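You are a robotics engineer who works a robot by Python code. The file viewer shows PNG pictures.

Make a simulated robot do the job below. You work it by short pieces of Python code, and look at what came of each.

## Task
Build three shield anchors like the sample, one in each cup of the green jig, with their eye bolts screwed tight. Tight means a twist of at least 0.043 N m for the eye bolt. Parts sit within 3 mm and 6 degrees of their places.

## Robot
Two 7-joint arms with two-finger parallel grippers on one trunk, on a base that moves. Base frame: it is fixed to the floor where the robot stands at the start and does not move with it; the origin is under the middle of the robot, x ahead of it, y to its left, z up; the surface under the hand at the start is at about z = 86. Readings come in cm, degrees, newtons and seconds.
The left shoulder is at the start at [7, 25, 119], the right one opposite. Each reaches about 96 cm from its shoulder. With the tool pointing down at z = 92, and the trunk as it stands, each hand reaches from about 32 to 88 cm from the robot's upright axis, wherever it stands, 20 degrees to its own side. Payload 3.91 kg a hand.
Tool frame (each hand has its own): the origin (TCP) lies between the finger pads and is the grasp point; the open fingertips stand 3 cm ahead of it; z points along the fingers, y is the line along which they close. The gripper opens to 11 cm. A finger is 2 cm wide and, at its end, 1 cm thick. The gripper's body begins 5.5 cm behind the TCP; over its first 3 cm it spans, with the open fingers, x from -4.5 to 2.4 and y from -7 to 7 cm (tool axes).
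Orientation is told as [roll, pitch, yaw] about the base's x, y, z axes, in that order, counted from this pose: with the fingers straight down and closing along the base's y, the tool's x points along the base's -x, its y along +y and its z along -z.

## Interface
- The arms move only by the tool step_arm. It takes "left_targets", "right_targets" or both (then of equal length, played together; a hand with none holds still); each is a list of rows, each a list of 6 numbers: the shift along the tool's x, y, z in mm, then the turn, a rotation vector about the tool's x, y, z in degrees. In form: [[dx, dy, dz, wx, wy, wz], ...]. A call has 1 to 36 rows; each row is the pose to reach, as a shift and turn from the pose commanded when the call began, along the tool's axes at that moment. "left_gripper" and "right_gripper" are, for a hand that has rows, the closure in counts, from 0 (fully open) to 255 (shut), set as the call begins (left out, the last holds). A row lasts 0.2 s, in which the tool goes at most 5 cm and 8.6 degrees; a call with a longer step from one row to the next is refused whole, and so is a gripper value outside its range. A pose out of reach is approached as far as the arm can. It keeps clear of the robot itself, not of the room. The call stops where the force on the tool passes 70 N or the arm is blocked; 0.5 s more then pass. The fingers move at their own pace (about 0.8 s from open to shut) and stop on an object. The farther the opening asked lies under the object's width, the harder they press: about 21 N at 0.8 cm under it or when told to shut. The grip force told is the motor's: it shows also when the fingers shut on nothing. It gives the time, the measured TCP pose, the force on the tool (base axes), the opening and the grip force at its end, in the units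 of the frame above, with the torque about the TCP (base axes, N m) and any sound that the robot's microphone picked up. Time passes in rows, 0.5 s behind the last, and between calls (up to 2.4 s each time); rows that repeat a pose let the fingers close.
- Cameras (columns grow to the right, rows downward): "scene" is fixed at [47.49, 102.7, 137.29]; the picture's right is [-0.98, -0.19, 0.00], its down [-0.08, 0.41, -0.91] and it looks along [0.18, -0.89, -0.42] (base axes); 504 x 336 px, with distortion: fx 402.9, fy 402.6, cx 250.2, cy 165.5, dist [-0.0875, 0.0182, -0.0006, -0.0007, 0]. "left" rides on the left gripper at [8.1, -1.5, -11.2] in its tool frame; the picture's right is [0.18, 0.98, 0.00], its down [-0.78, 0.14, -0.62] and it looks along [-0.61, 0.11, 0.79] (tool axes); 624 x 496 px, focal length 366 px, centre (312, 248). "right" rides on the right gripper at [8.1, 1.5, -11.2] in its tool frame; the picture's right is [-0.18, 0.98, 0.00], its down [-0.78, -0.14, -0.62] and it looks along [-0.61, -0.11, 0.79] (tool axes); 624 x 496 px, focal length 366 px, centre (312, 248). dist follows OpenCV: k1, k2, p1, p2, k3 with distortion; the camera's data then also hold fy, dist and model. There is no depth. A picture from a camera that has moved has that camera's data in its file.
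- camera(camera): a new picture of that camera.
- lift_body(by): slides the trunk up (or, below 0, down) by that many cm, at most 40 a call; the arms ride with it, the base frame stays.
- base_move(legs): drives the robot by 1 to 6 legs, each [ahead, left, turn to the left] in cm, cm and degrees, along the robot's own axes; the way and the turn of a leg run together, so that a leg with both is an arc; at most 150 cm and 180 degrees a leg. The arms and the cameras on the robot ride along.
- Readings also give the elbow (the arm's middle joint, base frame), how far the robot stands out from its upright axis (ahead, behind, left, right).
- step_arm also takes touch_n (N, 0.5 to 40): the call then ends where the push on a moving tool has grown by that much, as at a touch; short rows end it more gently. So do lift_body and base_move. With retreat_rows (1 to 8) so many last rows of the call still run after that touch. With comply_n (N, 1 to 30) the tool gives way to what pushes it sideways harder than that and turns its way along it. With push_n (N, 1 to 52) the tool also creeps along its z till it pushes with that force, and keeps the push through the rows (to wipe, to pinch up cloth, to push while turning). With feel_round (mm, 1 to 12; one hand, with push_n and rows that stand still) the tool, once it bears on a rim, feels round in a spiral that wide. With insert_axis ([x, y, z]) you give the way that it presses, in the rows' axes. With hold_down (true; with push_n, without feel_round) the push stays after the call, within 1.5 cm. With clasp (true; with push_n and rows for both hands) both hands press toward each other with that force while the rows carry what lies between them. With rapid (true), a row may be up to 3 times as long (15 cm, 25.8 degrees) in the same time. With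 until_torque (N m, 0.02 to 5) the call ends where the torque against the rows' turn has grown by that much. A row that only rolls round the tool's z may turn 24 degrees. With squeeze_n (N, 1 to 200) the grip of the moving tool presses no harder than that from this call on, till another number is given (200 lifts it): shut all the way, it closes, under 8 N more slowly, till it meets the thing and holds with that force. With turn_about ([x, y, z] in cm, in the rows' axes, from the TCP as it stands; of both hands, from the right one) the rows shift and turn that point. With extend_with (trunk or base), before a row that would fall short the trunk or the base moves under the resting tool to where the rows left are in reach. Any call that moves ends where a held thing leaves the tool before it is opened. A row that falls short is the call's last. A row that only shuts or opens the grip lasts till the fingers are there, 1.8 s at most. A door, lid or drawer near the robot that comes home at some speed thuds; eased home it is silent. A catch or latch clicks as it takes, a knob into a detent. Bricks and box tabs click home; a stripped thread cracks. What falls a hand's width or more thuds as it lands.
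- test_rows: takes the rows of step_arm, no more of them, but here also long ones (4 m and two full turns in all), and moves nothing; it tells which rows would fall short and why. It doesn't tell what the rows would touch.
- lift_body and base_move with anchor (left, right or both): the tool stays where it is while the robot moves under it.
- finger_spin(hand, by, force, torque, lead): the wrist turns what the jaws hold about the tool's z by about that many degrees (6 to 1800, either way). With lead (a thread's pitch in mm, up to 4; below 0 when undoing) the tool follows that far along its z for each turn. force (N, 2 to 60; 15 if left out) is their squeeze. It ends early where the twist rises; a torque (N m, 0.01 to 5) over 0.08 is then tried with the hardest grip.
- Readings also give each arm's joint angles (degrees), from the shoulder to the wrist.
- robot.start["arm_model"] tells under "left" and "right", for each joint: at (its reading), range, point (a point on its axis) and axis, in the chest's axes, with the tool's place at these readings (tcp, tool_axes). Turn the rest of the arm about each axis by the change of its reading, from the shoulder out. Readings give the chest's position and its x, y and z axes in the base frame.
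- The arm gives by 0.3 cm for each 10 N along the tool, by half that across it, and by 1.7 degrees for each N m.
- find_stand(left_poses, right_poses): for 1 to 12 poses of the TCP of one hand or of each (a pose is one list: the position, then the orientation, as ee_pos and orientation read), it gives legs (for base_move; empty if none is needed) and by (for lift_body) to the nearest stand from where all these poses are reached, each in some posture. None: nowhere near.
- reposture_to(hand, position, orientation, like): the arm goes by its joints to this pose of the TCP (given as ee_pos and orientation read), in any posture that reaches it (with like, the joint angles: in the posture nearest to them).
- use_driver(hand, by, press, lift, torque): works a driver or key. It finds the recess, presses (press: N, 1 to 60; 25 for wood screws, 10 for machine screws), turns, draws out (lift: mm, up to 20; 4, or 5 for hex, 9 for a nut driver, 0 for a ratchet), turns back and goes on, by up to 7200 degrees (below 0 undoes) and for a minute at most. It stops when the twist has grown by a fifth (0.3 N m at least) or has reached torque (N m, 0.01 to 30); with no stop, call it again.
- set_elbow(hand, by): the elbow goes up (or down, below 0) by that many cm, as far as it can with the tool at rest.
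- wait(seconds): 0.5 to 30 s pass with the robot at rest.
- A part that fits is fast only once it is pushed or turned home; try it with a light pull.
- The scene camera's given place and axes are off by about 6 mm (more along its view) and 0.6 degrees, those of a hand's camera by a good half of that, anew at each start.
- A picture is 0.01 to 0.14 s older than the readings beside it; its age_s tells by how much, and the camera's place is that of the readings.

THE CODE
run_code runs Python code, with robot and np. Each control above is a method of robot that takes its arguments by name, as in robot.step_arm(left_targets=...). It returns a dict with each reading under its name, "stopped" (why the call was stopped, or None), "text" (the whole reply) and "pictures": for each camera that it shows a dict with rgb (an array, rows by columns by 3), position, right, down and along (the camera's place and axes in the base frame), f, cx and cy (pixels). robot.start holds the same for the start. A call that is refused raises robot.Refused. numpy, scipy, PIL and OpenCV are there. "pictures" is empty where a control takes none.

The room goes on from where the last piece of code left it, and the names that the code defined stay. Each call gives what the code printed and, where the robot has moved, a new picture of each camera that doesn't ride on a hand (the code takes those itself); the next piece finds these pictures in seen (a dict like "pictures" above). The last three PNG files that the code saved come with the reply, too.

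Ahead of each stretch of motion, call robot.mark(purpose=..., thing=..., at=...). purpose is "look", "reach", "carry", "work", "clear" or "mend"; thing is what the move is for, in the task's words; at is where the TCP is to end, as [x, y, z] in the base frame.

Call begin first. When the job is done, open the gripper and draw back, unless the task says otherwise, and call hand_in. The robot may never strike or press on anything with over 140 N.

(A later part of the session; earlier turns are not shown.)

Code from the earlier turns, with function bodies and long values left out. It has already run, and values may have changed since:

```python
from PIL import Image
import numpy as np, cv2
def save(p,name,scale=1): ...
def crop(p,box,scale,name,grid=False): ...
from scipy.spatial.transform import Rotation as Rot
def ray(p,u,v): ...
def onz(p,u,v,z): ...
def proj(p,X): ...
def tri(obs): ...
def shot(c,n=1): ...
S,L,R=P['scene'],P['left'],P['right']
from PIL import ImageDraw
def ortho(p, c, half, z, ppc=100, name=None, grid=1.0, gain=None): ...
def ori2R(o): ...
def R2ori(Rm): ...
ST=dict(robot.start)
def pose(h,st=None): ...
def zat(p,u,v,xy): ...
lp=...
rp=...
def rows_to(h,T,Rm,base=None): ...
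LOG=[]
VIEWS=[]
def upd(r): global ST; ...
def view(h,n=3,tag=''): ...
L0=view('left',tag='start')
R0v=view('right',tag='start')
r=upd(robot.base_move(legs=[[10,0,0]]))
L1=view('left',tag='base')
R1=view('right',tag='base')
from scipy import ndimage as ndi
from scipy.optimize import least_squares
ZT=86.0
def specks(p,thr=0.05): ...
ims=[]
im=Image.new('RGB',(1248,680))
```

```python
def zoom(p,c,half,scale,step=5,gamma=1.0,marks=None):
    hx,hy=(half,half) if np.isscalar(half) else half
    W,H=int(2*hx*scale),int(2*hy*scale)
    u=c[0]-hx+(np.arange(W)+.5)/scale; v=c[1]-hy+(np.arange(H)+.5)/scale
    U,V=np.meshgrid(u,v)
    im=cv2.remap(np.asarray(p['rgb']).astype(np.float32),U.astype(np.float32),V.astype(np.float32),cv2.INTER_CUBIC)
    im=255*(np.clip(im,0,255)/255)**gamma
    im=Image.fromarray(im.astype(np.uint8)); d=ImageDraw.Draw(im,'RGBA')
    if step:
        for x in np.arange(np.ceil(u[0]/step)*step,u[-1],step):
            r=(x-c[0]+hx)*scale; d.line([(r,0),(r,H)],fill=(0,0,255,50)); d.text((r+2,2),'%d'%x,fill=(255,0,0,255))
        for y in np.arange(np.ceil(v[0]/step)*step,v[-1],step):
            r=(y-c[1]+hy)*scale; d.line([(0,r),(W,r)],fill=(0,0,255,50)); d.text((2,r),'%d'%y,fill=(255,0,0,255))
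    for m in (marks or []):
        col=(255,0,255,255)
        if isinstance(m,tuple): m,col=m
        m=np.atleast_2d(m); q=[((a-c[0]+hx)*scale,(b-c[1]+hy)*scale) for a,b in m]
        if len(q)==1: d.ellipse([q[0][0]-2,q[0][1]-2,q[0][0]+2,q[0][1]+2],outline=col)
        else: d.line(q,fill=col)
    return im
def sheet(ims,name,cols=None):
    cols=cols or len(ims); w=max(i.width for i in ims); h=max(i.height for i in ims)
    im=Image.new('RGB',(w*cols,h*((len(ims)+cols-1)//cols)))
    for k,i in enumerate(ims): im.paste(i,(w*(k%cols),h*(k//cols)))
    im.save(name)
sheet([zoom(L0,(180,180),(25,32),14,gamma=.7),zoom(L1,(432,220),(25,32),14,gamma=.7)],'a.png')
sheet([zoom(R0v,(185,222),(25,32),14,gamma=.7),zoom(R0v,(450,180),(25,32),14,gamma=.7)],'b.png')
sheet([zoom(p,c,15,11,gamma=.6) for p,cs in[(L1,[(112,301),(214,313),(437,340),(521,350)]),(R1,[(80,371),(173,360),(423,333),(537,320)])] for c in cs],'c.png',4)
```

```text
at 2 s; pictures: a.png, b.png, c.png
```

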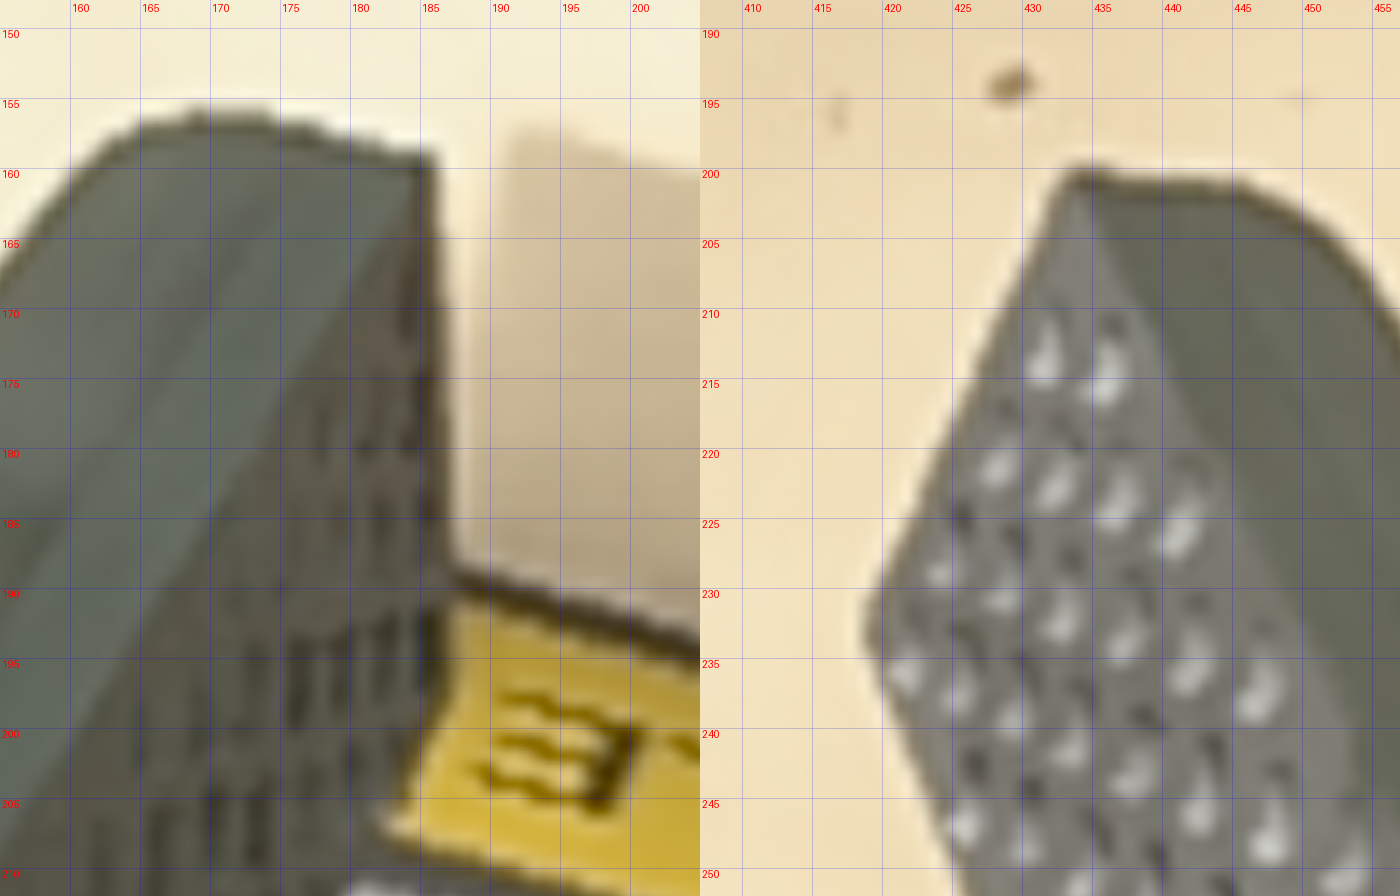

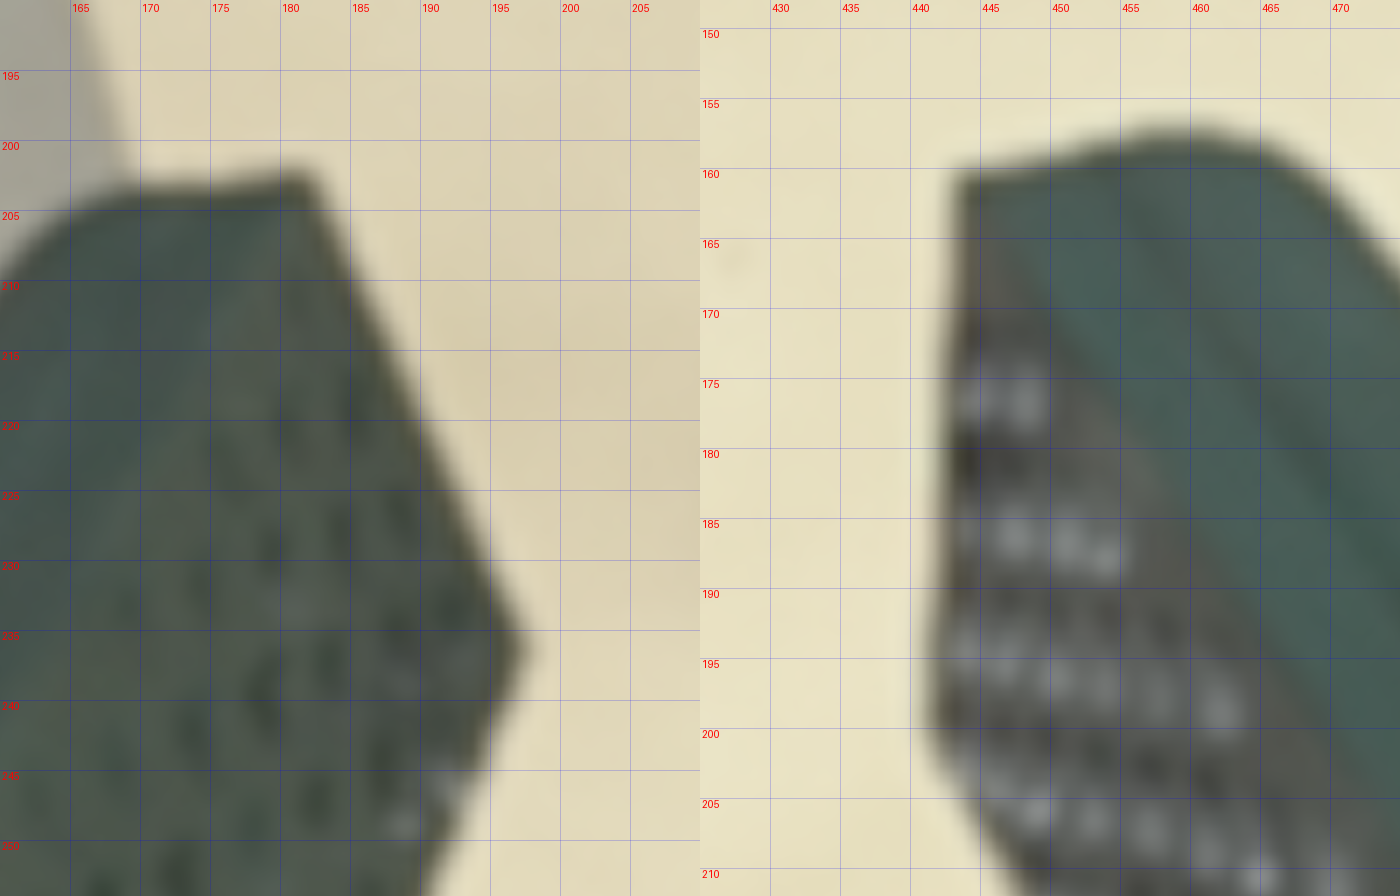

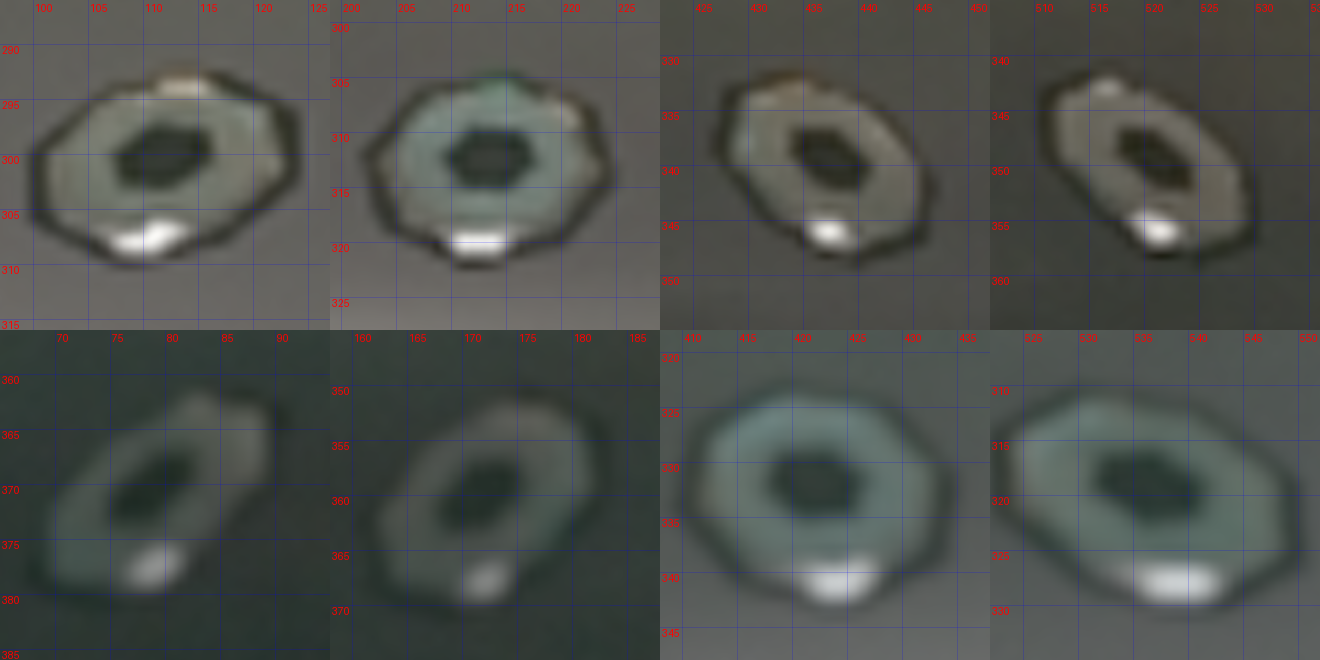

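```python
def Gof(p):
    n=p['nom']; A=np.stack([n['right'],n['down'],n['along']],1); U,_,Vt=np.linalg.svd(A); return n['position'].astype(float),U@Vt
M={}
def updM():
    for h in('left','right'):
        ts=[];Rs=[]
        for p in VIEWS:
            if p['cam']!=h: continue
            g,Rg=Gof(p); ts.append(p['Rt'].T@(g-p['tcp'])); Rs.append(p['Rt'].T@Rg)
        M[h]=(np.mean(ts,0),Rot.from_matrix(Rs).mean().as_matrix())
updM()
def Tof(p):
    g,Rg=Gof(p); m,Rm=M[p['cam']]; Rt=Rg@Rm.T; return g-Rt@m,Rt
FING=[('left',11.01,-1,1,186.0,158.8),('left',11.01,-1,-1,187.3,197.5),('left',11.01,1,1,433.0,199.6),('left',11.01,1,-1,418.3,232.5),
 ('right',10.98,-1,1,182.3,201.8),('right',10.98,-1,-1,198.0,236.3),('right',10.98,1,1,443.2,160.2),('right',10.98,1,-1,441.2,201.0)]
SCR={'left':[(111.8,300.3),(213.5,312.4),(437.3,339.5),(521.0,349.4)],'right':[(78.7,370.3),(171.7,360.0),(422.2,332.2),(536.3,319.3)]}
F0=366.2
def pj(c,Rc,X):
    q=(np.atleast_2d(X)-c)@Rc; return np.stack([311.5+F0*q[:,0]/q[:,2],247.5+F0*q[:,1]/q[:,2]],1)
CAL=dict(left=np.zeros(9),right=np.zeros(9),sh=np.array([0.95,0,2.4,-5.5,2.6,4.6]),pl=np.array([86.,0,0]))
def Hof(h,c=None):
    c=CAL[h] if c is None else c
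    m,Rm=M[h]; return m+c[:3],Rm@Rot.from_rotvec(c[3:6],degrees=True).as_matrix()
def apply(p):
    t,Rt=Tof(p); d=p.get('d',np.zeros(6)); t=t+d[:3]; Rt=Rot.from_rotvec(d[3:],degrees=True).as_matrix()@Rt
    hh,Rh=Hof(p['cam']); Rc=Rt@Rh
    p['position']=t+Rt@hh; p['right'],p['down'],p['along']=Rc.T; p['cx']=311.5;p['cy']=247.5
    p['T']=t+Rt@CAL[p['cam']][6:9]; p['RT']=Rt
    return p
EXTRA=[]   # tracks: list of [(view id,u,v),...] of fixed 3D points
def associate(tol=0.5):
    pts=[]
    for p in VIEWS:
        if 'sp' not in p: p['sp']=specks(p)
        apply(p)
        for u,v,pk,a in p['sp']:
            X=onz(p,u,v,CAL['pl'][0]); 
            if 38<X[0]<105 and -45<X[1]<62: pts.append((p['id'],u,v,X))
    tr=[]
    for q in pts:
        best=None
        for t in tr:
            dd=np.linalg.norm(np.mean([a[3] for a in t],0)-q[3])
            if dd<tol and all(a[0]!=q[0] for a in t) and(best is None or dd<best[0]): best=(dd,t)
        if best: best[1].append(q)
        else: tr.append([q])
    return [t for t in tr if len(t)>1]
def BA(tol=0.5,sp=0.02,sr=0.02,verbose=True):
    from scipy.sparse import lil_matrix
    updM(); tr=associate(tol); nv=len(VIEWS); Ts=[Tof(p) for p in VIEWS]
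    ex0=[tri([(VIEWS[i],u,v) for i,u,v in t])[0] for t in EXTRA]
    x0=np.concatenate([CAL['left'],CAL['right'],CAL['sh'],CAL['pl']]+[p.get('d',np.zeros(6)) for p in VIEWS]+[np.mean([a[3][:2] for a in t],0) for t in tr]+ex0)
    o=27+6*nv; oe=o+2*len(tr)
    vi=np.array([a[0] for t in tr for a in t]+[a[0] for t in EXTRA for a in t]); ti=np.array([k for k,t in enumerate(tr) for a in t]+[len(tr)+k for k,t in enumerate(EXTRA) for a in t])
    uv=np.array([a[1:3] for t in tr for a in t]+[a[1:3] for t in EXTRA for a in t],float)
    Tt=np.array([t[0] for t in Ts]);TR=np.array([t[1] for t in Ts]); isl=np.array([p['cam']=='left' for p in VIEWS])
    def res(x,parts=False):
        c={'left':x[:9],'right':x[9:18]}; w,dg,xs,zs,a,b=x[18:24]; pl=x[24:27]; H={h:Hof(h,c[h]) for h in c}
        d=x[27:o].reshape(nv,6); Rt=Rot.from_rotvec(d[:,3:],degrees=True).as_matrix()@TR
        hh=np.where(isl[:,None],H['left'][0],H['right'][0]); Rh=np.where(isl[:,None,None],H['left'][1],H['right'][1])
        C=Tt+d[:,:3]+np.einsum('nij,nj->ni',Rt,hh); RC=Rt@Rh
        xy=x[o:oe].reshape(-1,2); X=np.column_stack([xy,pl[0]+pl[1]*(xy[:,0]-65)+pl[2]*xy[:,1]]); X=np.vstack([X,x[oe:].reshape(-1,3)])
        q=np.einsum('ni,nij->nj',X[ti]-C[vi],RC[vi]); r1=(np.stack([311.5+F0*q[:,0]/q[:,2],247.5+F0*q[:,1]/q[:,2]],1)-uv)/0.35
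        r2=np.array([pj(*H[h],c[h][6:9]+np.array([sx*w,sy*(g+dg)/2,3.]))[0]-(u,v) for h,g,sy,sx,u,v in FING])/0.5
        r3=np.concatenate([pj(*H[h],c[h][6:9]+np.array([[xs,y,zs] for y in(-b,-a,a,b)]))-SCR[h] for h in c])/0.4
        pr=np.concatenate([c[h]/np.array([.3,.3,.3,.4,.4,.4,.1,.1,.15]) for h in c]+[[(w-.95)/.1,dg/.1,(xs-2.4)/.5,(pl[0]-86)/.5,pl[1]/1e-4,pl[2]/1e-4],(d/np.array([sp]*3+[sr]*3)).ravel()])
        if parts: return r1,r2,r3,pr
        return np.concatenate([r1.ravel(),r2.ravel(),r3.ravel(),pr])
    s=least_squares(res,x0,loss='soft_l1',f_scale=2.0,x_scale='jac',max_nfev=40); x=s.x
    CAL['left'],CAL['right'],CAL['sh'],CAL['pl']=x[:9],x[9:18],x[18:24],x[24:27]
    for i,p in enumerate(VIEWS): p['d']=x[27+6*i:33+6*i]; apply(p)
    BA.map=x[o:oe].reshape(-1,2); BA.ex=x[oe:].reshape(-1,3); BA.tr=tr
    if verbose:
        r1,r2,r3,pr=res(x,True); sd=np.sqrt(np.diag(np.linalg.pinv(s.jac.T@s.jac)))
        print('tracks',len(tr),'obs',len(r1),'rms px',np.sqrt((r1**2).mean())*.35,'median',np.median(np.abs(r1))*.35,'fing',np.sqrt((r2**2).mean())*.5,'scr',np.sqrt((r3**2).mean())*.4)
        print('L',x[:9],'\n  +-',sd[:9]);print('R',x[9:18],'\n  +-',sd[9:18]);print('sh',x[18:24],'pl',x[24:27],'+-',sd[24])
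        print('max d',np.abs(x[27:o].reshape(nv,6)).max(0))
BA(0.8); BA(0.4)
for h in M: print(h,M[h][0],Hof(h)[0]-CAL[h][6:9])
```

```text
tracks 11 obs 22 rms px 0.1163427136837509 median 0.06396485588334144 fing 0.22082129597039052 scr 0.11525501538032418
L [ 0.212  0.025 -0.152 -0.016  0.185 -0.015 -0.022 -0.003 -0.075] 
  +- [0.122 0.101 0.156 0.189 0.124 0.062 0.097 0.095 0.128]
R [-0.05  -0.074  0.354  0.134  0.205  0.012  0.005  0.008 -0.014] 
  +- [0.119 0.1   0.159 0.2   0.118 0.061 0.095 0.095 0.126]
sh [ 0.948  0.042  2.274 -6.284  2.491  4.537] pl [85.392 -0.    -0.   ] +- 0.18403062416540314
max d [0.008 0.005 0.004 0.005 0.004 0.012]
tracks 11 obs 22 rms px 0.11634274353890643 median 0.06396484291069271 fing 0.22082123876472667 scr 0.1152549972798236
L [ 0.212  0.025 -0.152 -0.016  0.185 -0.015 -0.022 -0.003 -0.075] 
  +- [0.122 0.101 0.156 0.189 0.124 0.062 0.097 0.095 0.128]
R [-0.05  -0.074  0.354  0.134  0.205  0.012  0.005  0.008 -0.014] 
  +- [0.119 0.1   0.159 0.2   0.118 0.061 0.095 0.095 0.126]
sh [ 0.948  0.042  2.274 -6.284  2.491  4.537] pl [85.392 -0.    -0.   ] +- 0.18403114083056352
max d [0.008 0.005 0.004 0.005 0.004 0.012]
left [  8.129  -1.562 -11.435] [  8.362  -1.534 -11.512]
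right [  8.088   1.468 -11.101] [  8.033   1.386 -10.734]
at 2 s; pictures: none, as the robot has not moved
```

```python
ZT=CAL['pl'][0]
sheet([zoom(R0v,(283,193),17,20,gamma=.7),zoom(R1,(260,98),17,20,gamma=.7)],'a.png')
sheet([zoom(R1,(229,305),14,20,gamma=.7),zoom(S,(297,224),9,31,gamma=.7)],'b.png')
sheet([zoom(R1,(592,50),32,10,gamma=.7),zoom(L0,(367,52),32,10,gamma=.7)],'c.png')
```

```text
at 2 s; pictures: a.png, b.png, c.png
```

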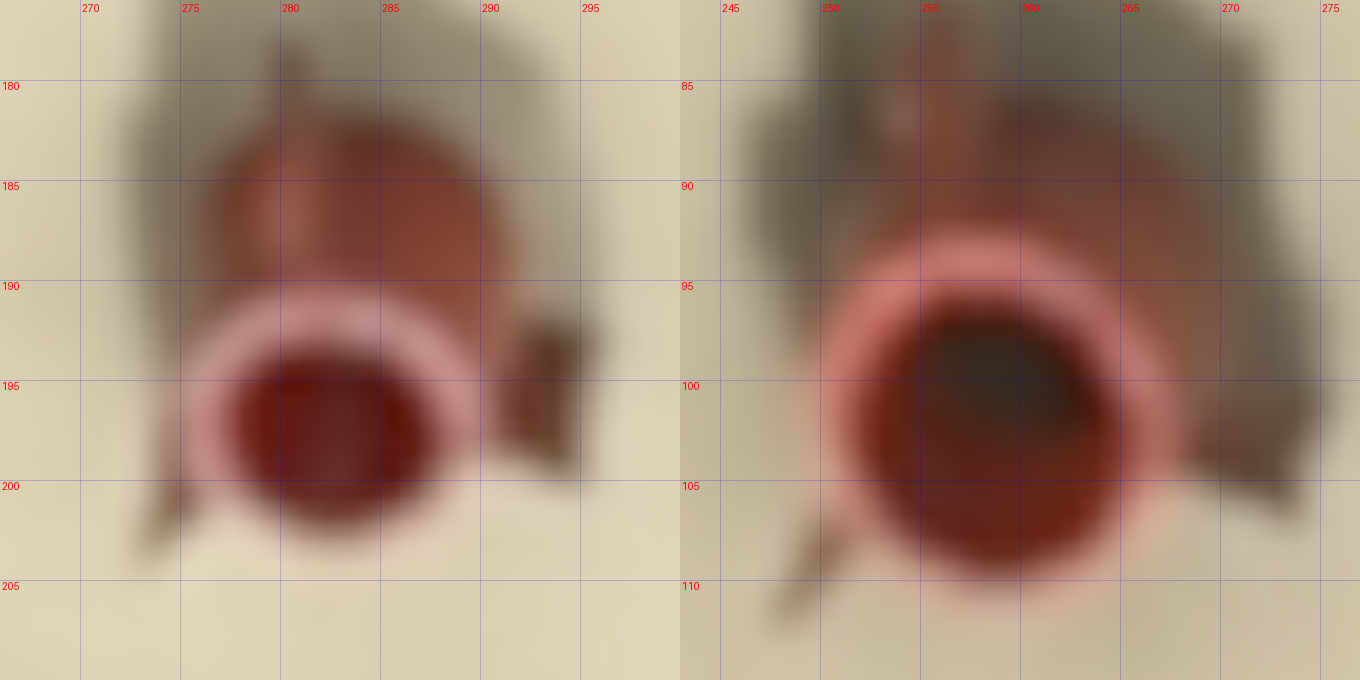

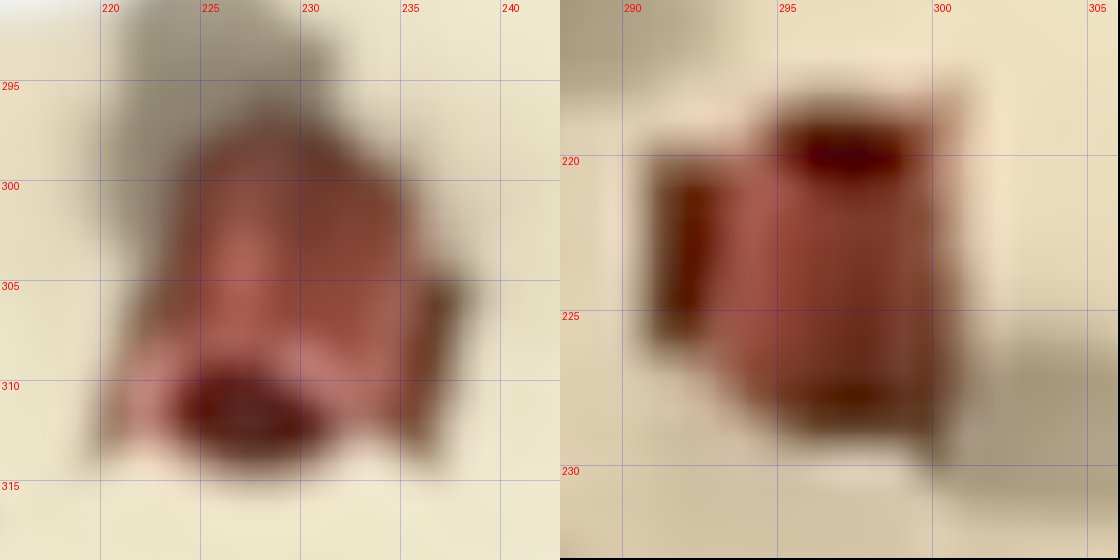

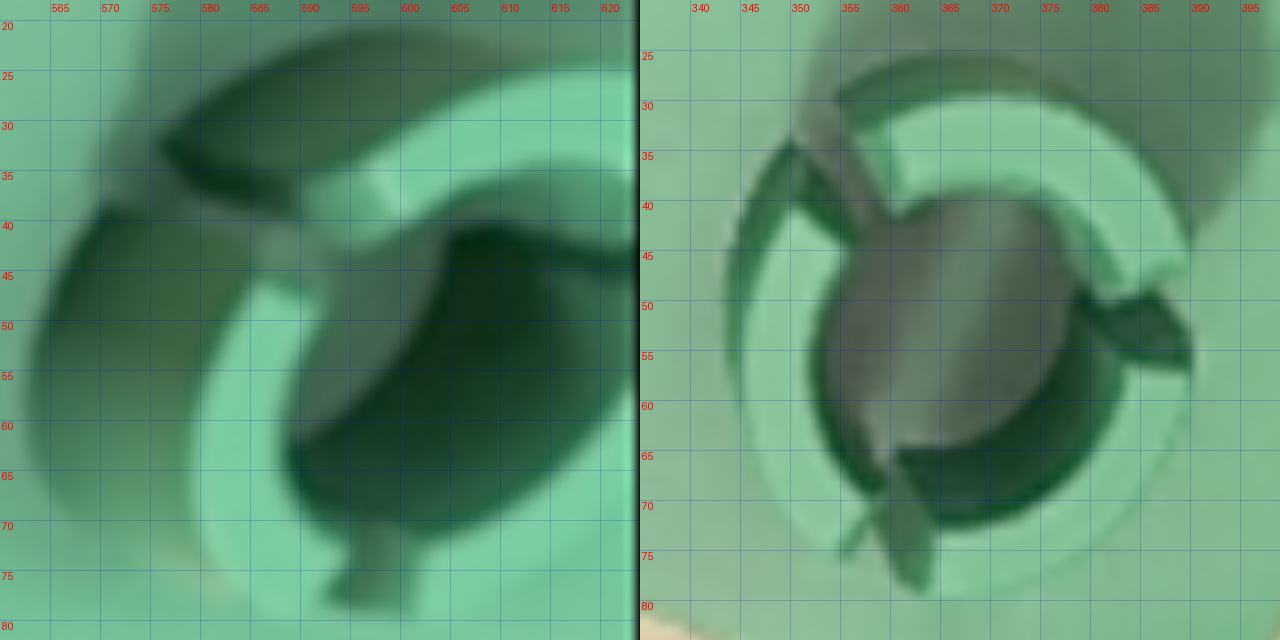

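```python
c,e=tri([(R0v,282.6,198.0),(R1,258.4,103.0)]); print('top',c,e)
for n,a,b in [('finR top',(294.8,200.3),(273.8,107.0)),('finL top',(273,204.5),(247.8,112))]:
    X,e=tri([(R0v,*a),(R1,*b)]); d=X-c; print(n,X,e,np.hypot(*d[:2]),np.degrees(np.arctan2(d[1],d[0])))
for n,a in [('finR bot',(295.5,192.2)),('finU bot',(280.3,177.8)),('base edge',(284,181.8))]:
    X=onz(R0v,*a,ZT); d=X-c; print(n,X,np.hypot(*d[:2]),np.degrees(np.arctan2(d[1],d[0])))
for n,a in [('top outer',(282.3,190.3)),('top inner',(282.5,193.0)),('in L',(277.3,197.5)),('in R',(288,198.3))]:
    X=onz(R0v,*a,c[2]); d=X-c; print(n,np.hypot(*d[:2]))
def circ(c,r,a0=0,a1=360,n=48):
    a=np.radians(np.linspace(a0,a1,n)); return np.array(c)+np.stack([r*np.cos(a),r*np.sin(a),0*a],1)
def samp(img,uv):
    return ndi.map_coordinates(img,[uv[...,1],uv[...,0]],order=1,mode='nearest')
def chan(p,w):
    return cv2.GaussianBlur(np.asarray(p['rgb']).astype(np.float32)@np.array(w,np.float32),(0,0),0.6)
def fit_edges(views,fn,x0,free=None,rng=(4,2.5,1.5),thr=3,prior=None,verbose=True):
    # fn(x,p)-> list of (pts, outward 3D dirs, channel weights, sign of the gradient along the outward dir)
    x=np.array(x0,float); free=list(range(len(x))) if free is None else free
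    for rg in rng:
        obs=[]
        for vi,p in enumerate(views):
            for ci,(pts,out,w,sg) in enumerate(fn(x,p)):
                img=chan(p,w); uv=proj(p,pts); tg=np.gradient(uv,axis=0); nr=np.stack([tg[:,1],-tg[:,0]],1); nr/=np.linalg.norm(nr,axis=1)[:,None]+1e-9
                o=proj(p,pts+0.02*out)-uv; nr*=np.sign((o*nr).sum(1))[:,None]
                s=np.arange(-rg,rg+.01,.1); Q=uv[:,None]+s[None,:,None]*nr[:,None]
                gr=(samp(img,Q+.5*nr[:,None])-samp(img,Q-.5*nr[:,None])); gr=gr*sg if sg else np.abs(gr)
                k=gr.argmax(1); gm=gr.max(1)
                wt=np.clip(gr-0.6*gm[:,None],0,None)*(np.abs(s[None]-s[k][:,None])<1.5); sm=(wt*s).sum(1)/(wt.sum(1)+1e-9)
                ok=(gm>thr)&(k>0)&(k<len(s)-1)&(uv[:,0]>3)&(uv[:,0]<620)&(uv[:,1]>3)&(uv[:,1]<492)
                obs.append((vi,ci,ok,uv+sm[:,None]*nr,nr))
        def res(z):
            y=x.copy(); y[free]=z; cur=[fn(y,p) for p in views]
            r=[((proj(views[vi],cur[vi][ci][0])-q)*nr).sum(1)[ok] for vi,ci,ok,q,nr in obs]
            if prior is not None: r.append(prior(y))
            return np.concatenate(r)
        s=least_squares(res,x[free],loss='cauchy',f_scale=0.4); x[free]=s.x
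    if verbose: print('fit',x,'n',len(s.fun),'med',round(float(np.median(np.abs(s.fun))),2))
    return x
def arc(c,r,a0,a1,n,w,sg):
    pts=circ(c,r,a0,a1,n); return pts,(pts-np.array(c))/r,w,sg
GR=(.3,.5,.2)
def cup_fn(x,p):
    c=x[:3]; out=[]
    for k in range(3):
        a=x[3]+120*k
        out+= [arc(c,x[4],a+18,a+102,14,GR,1),arc(c,x[5],a+16,a+104,14,GR,-1)]
        for s_ in(-1,1):
            e=np.radians(a+s_*x[6]); rr=np.linspace(x[4]+.12,x[5]-.12,5)
            out.append((c+np.stack([rr*np.cos(e),rr*np.sin(e),0*rr],1),np.tile(s_*np.array([-np.sin(e),np.cos(e),0]),(5,1)),GR,1))
    return out
def show(p,fn,x,c,half,scale,gamma=.7):
    return zoom(p,proj(p,c)[0],half,scale,step=0,gamma=gamma,marks=[proj(p,a[0]) for a in fn(x,p)])
cR,e=tri([(R0v,571,166.5),(R1,609.5,52)]); print(cR,e)
xR=fit_edges([R0v,R1],cup_fn,[*cR,-9,1.4,2.0,11])
xL=fit_edges([L0],cup_fn,[*onz(L0,367.6,55,xR[2]),-9,1.4,2.0,11],free=[0,1,3,4,5,6])
xM=fit_edges([L0],cup_fn,[*onz(L0,275,17,xR[2]),-9,1.4,2.0,11],free=[0,1,3,4,5,6])
sheet([show(R0v,cup_fn,xR,xR[:3],34,10),show(R1,cup_fn,xR,xR[:3],34,10),show(L0,cup_fn,xL,xL[:3],34,10),show(L0,cup_fn,xM,xM[:3],34,10)],'a.png',2)
```

```text
top [ 56.635 -26.129  87.512] [array([ 0., -0.]), array([-0.,  0.])]
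finR top [ 57.31  -24.903  87.226] [array([ 0.3, -0.1]), array([-0.3,  0.1])] 1.3987512349090214 61.18507196576949
finL top [ 57.244 -27.325  87.512] [array([ 0.2, -0.1]), array([-0.2,  0.1])] 1.342108386144854 -63.044825438348234
finR bot [ 57.334 -24.921  85.392] 1.3957328093866643 59.972212161982014
finU bot [ 55.271 -26.212  85.392] 1.3667228868543115 -176.52845193762283
base edge [ 55.823 -25.917  85.392] 0.8397332801149431 165.3980054751793
top outer 0.9393307401911165
top inner 0.612916864171311
in L 0.5762748812746605
in R 0.5807342745515554
[57.329  2.817 89.112] [array([1.9, 0.2]), array([-2.4,  0. ])]
fit [57.371  2.547 89.537 -9.394  1.371  2.002 12.863] n 177 med 0.15
fit [59.976 19.383 89.537 -9.291  1.411  1.975 14.024] n 111 med 0.14
fit [58.601 10.946 89.537 -9.067  1.428  1.945 14.323] n 80 med 0.04
at 2 s; pictures: a.png
```

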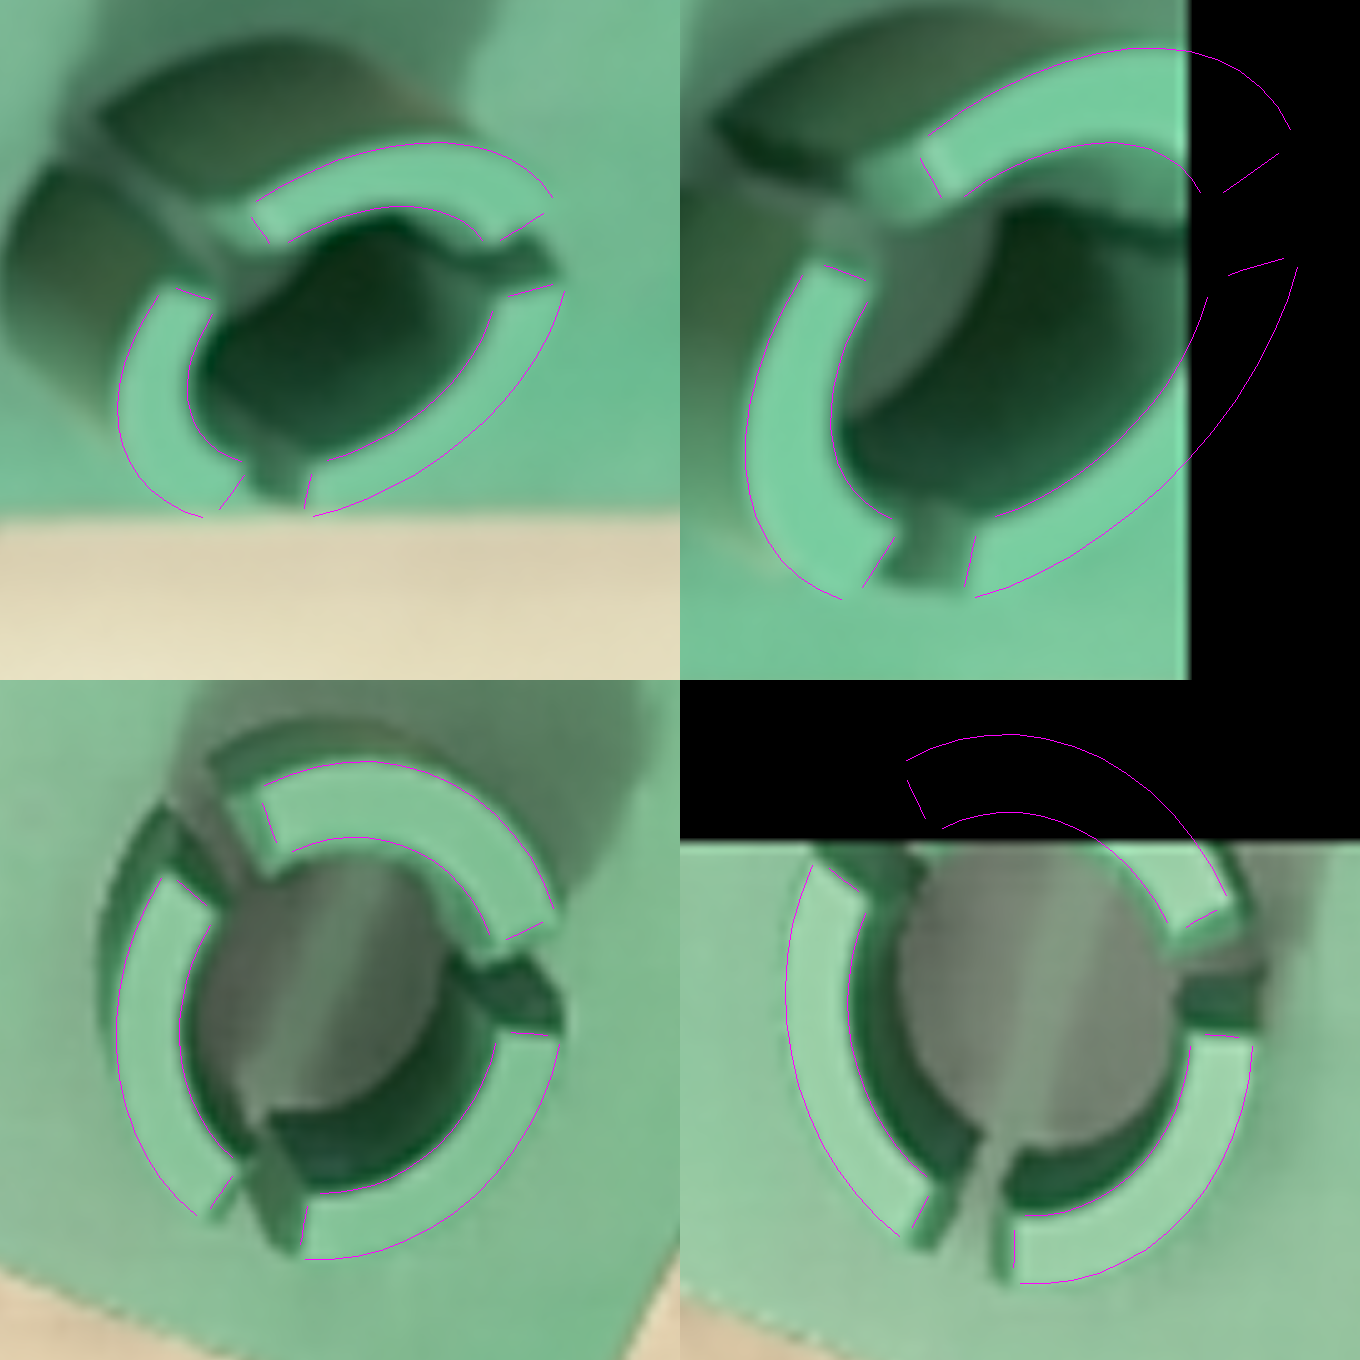

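```python
HC=2.1
c3=onz(S,297.2,219.7,ZT+HC+.5); print(c3)
for a in[(290.7,220.3),(301,218)]:
    d=onz(S,*a,c3[2])-c3; print(np.hypot(*d[:2]),np.degrees(np.arctan2(d[1],d[0])))
d=onz(S,300.3,230.3,c3[2]-HC)-c3; print(np.hypot(*d[:2]),np.degrees(np.arctan2(d[1],d[0])))
c1=onz(R1,227.6,311.9,ZT+HC); print(c1)
for a,z in[((219.5,314.2),HC),((236.5,314),HC),((238.5,305),0),((227.3,304.5),HC)]:
    d=onz(R1,*a,ZT+z)-c1; print(np.hypot(*d[:2]),np.degrees(np.arctan2(d[1],d[0])))
def yawR(y): return ori2R([0,0,y])
def cur(h):
    p=shot(h,1); p['nom']={k:np.array(p[k]) for k in('position','right','down','along')}; apply(p); return p['T'],p['RT']
def yaw_of(h,Rm):
    y=R2ori(Rm)[2]
    if h=='left' and y<-70: y+=360
    if h=='right' and y>75: y-=360
    return y
def cnt(gap): return int(round(np.clip(255*(1-gap/11.0),0,255)))
from scipy.interpolate import BSpline
def plan(h,ctrl,yaw=None,vmax=4.0,wmax=8.0,rot=(0,1),tilt=None,nmin=2,start=None,hold=0):
    """ctrl: control points after the present place (B-spline; last is the goal). yaw: final yaw. rot: part of the path over which it turns."""
    t0,Rs=start or cur(h); y0=yaw_of(h,Rs); yaw=y0 if yaw is None else yaw
    C=np.array([t0]+[np.array(c,float) for c in ctrl]); k=min(3,len(C)-1)
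    kn=np.r_[[0]*k,np.linspace(0,1,len(C)-k+1),[1]*k]; u=np.linspace(0,1,400); X=BSpline(kn,C,k)(u)
    s=np.r_[0,np.cumsum(np.linalg.norm(np.diff(X,axis=0),axis=1))]; sl=s/s[-1] if s[-1]>0.3 else u
    f=np.clip((sl-rot[0])/(rot[1]-rot[0]),0,1); f=ndi.gaussian_filter1d(f,6,mode='nearest'); f=(f-f[0])/(f[-1]-f[0])
    cost=np.r_[0,np.cumsum(np.maximum(np.diff(s)/vmax,np.abs(np.diff(f)*(yaw-y0))/wmax)+1e-9)]
    n=max(nmin,int(np.ceil(cost[-1]))+(1 if cost[-1]>0.5 else 0))
    w=np.ones(n); 
    if n>2: w[0]=w[-1]=0.5
    g=np.cumsum(w)/w.sum()*cost[-1]
    e0=Rot.from_matrix(Rs@yawR(y0).T).as_rotvec(); e1=np.zeros(3) if tilt is None else np.radians(tilt)
    rows=[];pts=[]
    for gi in g:
        x=np.array([np.interp(gi,cost,X[:,j]) for j in range(3)]); ff=np.interp(gi,cost,f); a=gi/cost[-1]
        Rm=Rot.from_rotvec(e0*(1-a)+e1*a).as_matrix()@yawR(y0+ff*(yaw-y0))
        rows.append([float(v) for v in list(Rs.T@(x-t0)*10)+list(Rot.from_matrix(Rs.T@Rm).as_rotvec(degrees=True))]); pts.append(x)
    plan.pts=np.array(pts)
    return rows+[rows[-1]]*hold
def brief(r,hs=('left','right')):
    for h in hs:
        t,Rm=cur(h); o=R2ori(Rm)
        print(h,'T',np.round(t,2),'ori',np.round(o,2),'F',r[h+'_force'],'tq',r[h+'_ft_torque'],'gap',r[h+'_finger_gap'],'grip',r[h+'_grasp_force'],'q',r[h+'_joint angles'])
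    known=('time','left_','right_','trunk','robot x','stands','chest')
    ex=[l for l in r['text'].split('\n') if not l.startswith(known)]
    print('t',r['time'],'stopped',r['stopped'],ex)
def go(left=None,right=None,lg=None,rg=None,test=True,**kw):
    a={}; n=max(len(left or []),len(right or []))
    if left: a['left_targets']=left+[left[-1]]*(n-len(left))
    if right: a['right_targets']=right+[right[-1]]*(n-len(right))
    if test:
        tx=robot.test_rows(**a)['text']
        if 'every row is in reach' not in tx or 'short' in tx: raise RuntimeError(tx)
    if lg is not None: a['left_gripper']=cnt(lg)
    if rg is not None: a['right_gripper']=cnt(rg)
    r=upd(robot.step_arm(**a,**kw)); brief(r,[h for h in('left','right') if h+'_targets' in a]); return r
def dirv(a): return np.array([np.cos(np.radians(a)),np.sin(np.radians(a)),0])
UP=np.array([0,0,1.])
print(cur('left'),cur('right'))
```

```text
[52.113 24.924 87.992]
1.5134078089144174 20.44927142774896
1.1794489716985093 -131.7324265179784
1.336123876950348 132.43551710474333
[ 82.853 -37.629  87.492]
1.2717515330851334 -78.83676037586365
1.2461822008424868 59.778535170007395
1.370793464959555 41.05725733877445
1.4710487832967887 163.44907467565545
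(array([ 73.137,  14.69 , 113.676]), array([[-1.   ,  0.002, -0.003],
       [ 0.002,  1.   ,  0.002],
       [ 0.003,  0.002, -1.   ]])) (array([ 55.639, -21.076, 111.211]), array([[-1.   ,  0.003, -0.003],
       [ 0.003,  1.   ,  0.002],
       [ 0.003,  0.002, -1.   ]]))
at 2 s; pictures: none, as the robot has not moved
```

```python
c2=np.array([56.63,-26.13,ZT+HC]); c3=np.array([52.6,24.9,ZT+HC])
gR=c2-0.5*dirv(180.5)+UP*5.5; gL=c3-0.5*dirv(255)+UP*7.0
robot.mark(purpose='reach',thing='cone nuts',at=[float(v) for v in gR])
rl=plan('left',[[63,20,112],gL+UP*8,gL],yaw=75); rr=plan('right',[gR+UP*8,gR],yaw=0.5,vmax=2.2)
print(len(rl),len(rr))
r=go(rl,rr,lg=4.2,rg=4.2)
L2=view('left',tag='cone3'); R2=view('right',tag='cone2')
apply(L2);apply(R2)
save(L2,'a.png',2); save(R2,'b.png',2)
```

```text
11 10
left T [52.65 25.53 94.49] ori [-0.01  0.01 75.01] F [0.2, 0.4, -0.4] tq [0.01, -0.03, 0.02] gap 4.2 grip 0.1 q [82.5, 61.9, -90.9, 131.1, -97.7, 86.6, -35.3]
right T [ 56.83 -26.15  93.  ] ori [ 0.16 -0.09  0.26] F [0.7, -0.7, -0.3] tq [0.04, 0.01, 0.0] gap 4.17 grip 0.1 q [70.9, 58.8, -78.9, 123.3, -101.3, 90.6, -117.1]
t 4.9 stopped None ["left joints allow a turn about the tool's z of: [130.0, -210.0]", "right joints allow a turn about the tool's z of: [290.0, -50.0]"]
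at 5 s; pictures: scene, a.png, b.png
```

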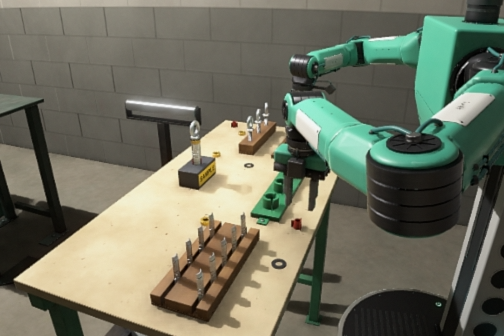

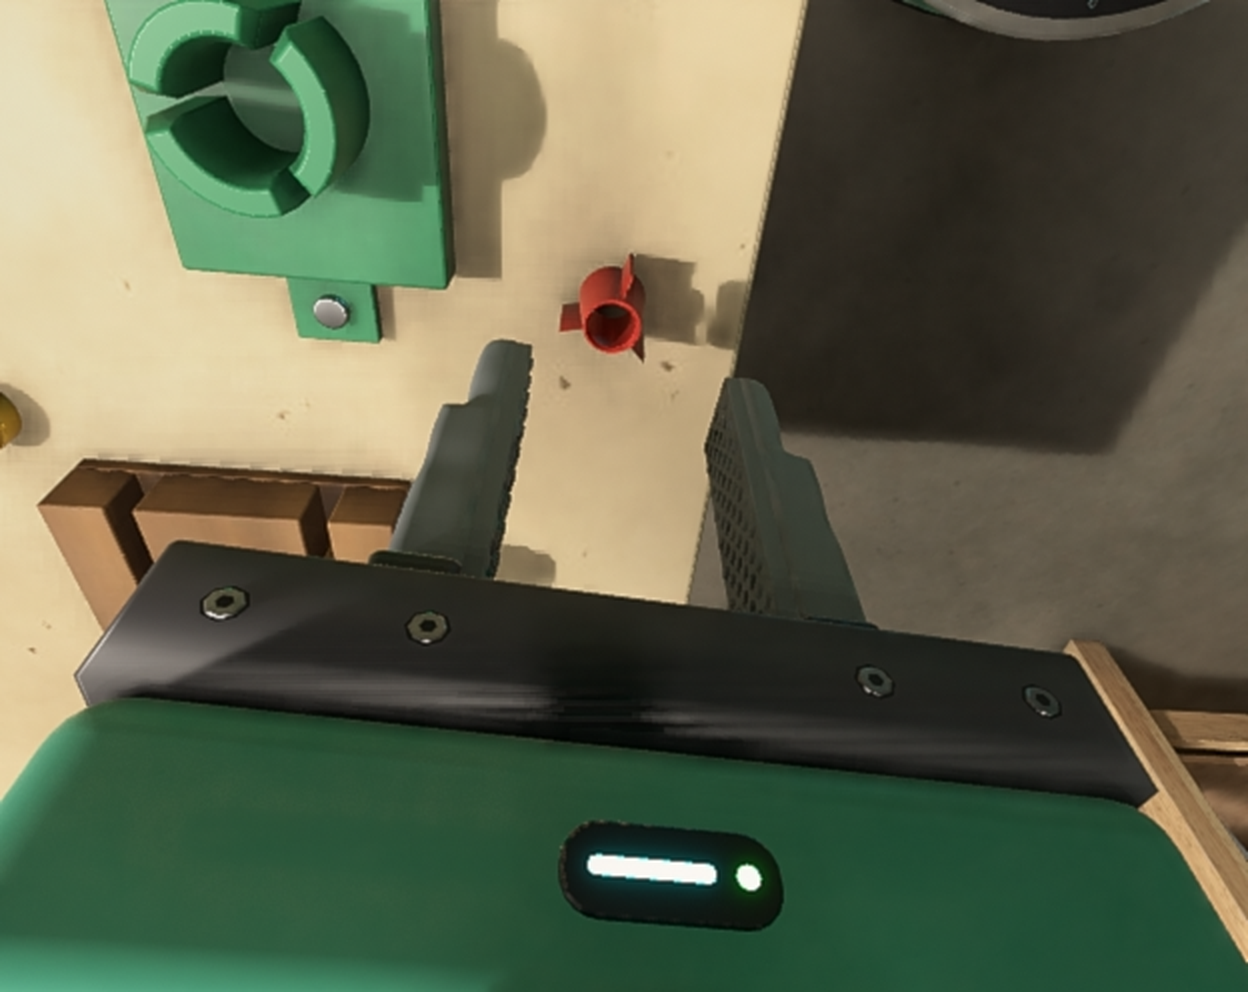

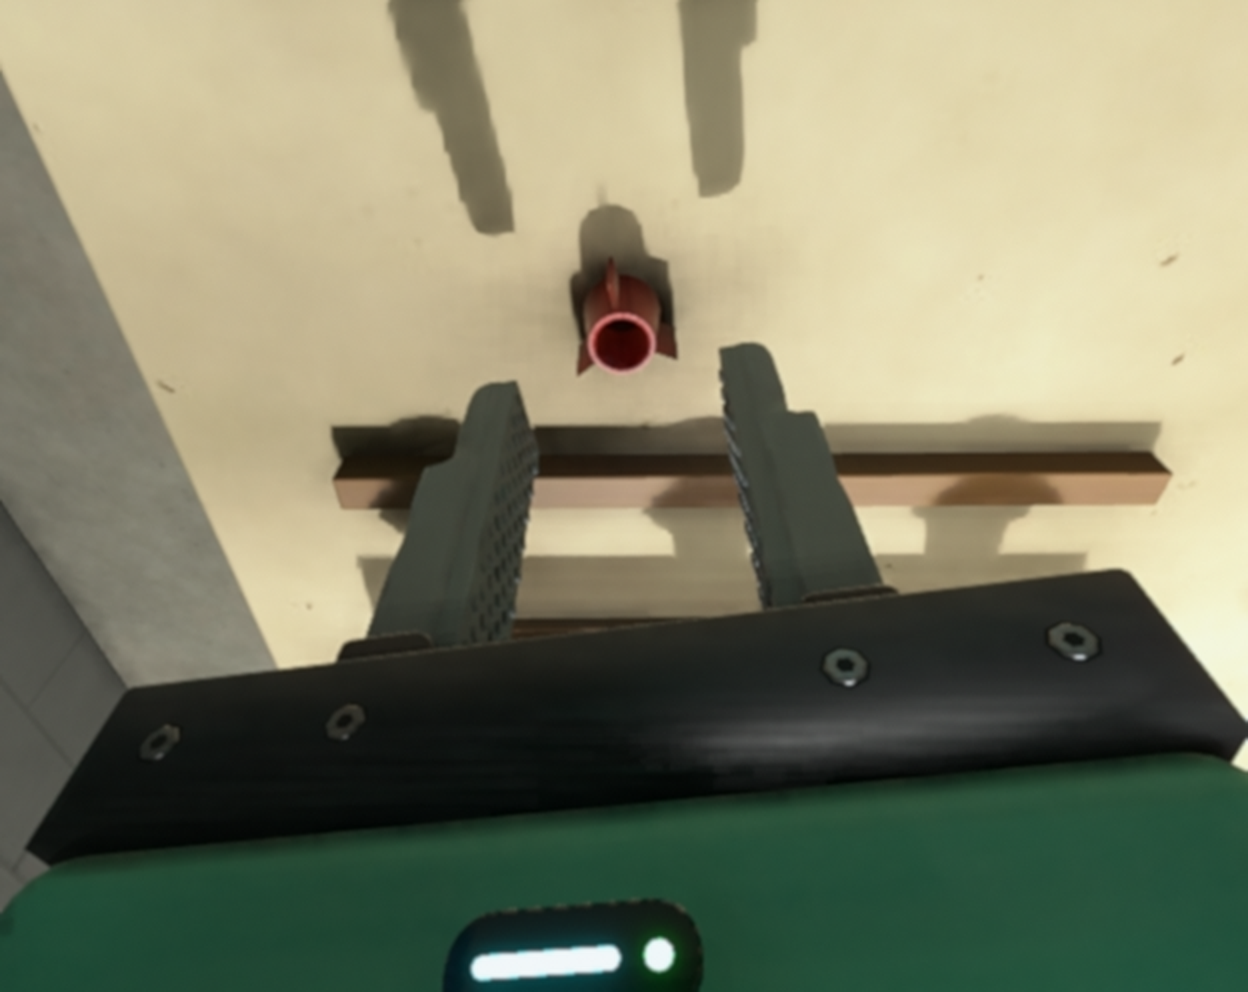

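```python
sheet([zoom(L2,(302,154),30,11,gamma=.8),zoom(R2,(313,158),32,11,gamma=.8)],'a.png')
sheet([zoom(L2,(260,178),18,10,gamma=.8),zoom(L2,(362,206),22,10,gamma=.8),zoom(R2,(260,210),26,9,gamma=.8),zoom(R2,(365,182),18,10,gamma=.8)],'b.png',2)
sheet([zoom(L2,(160,140),(75,40),8,step=10),zoom(L0,(410,68),(30,40),8,step=10)],'c.png',1)
```

```text
at 5 s; pictures: a.png, b.png, c.png
```

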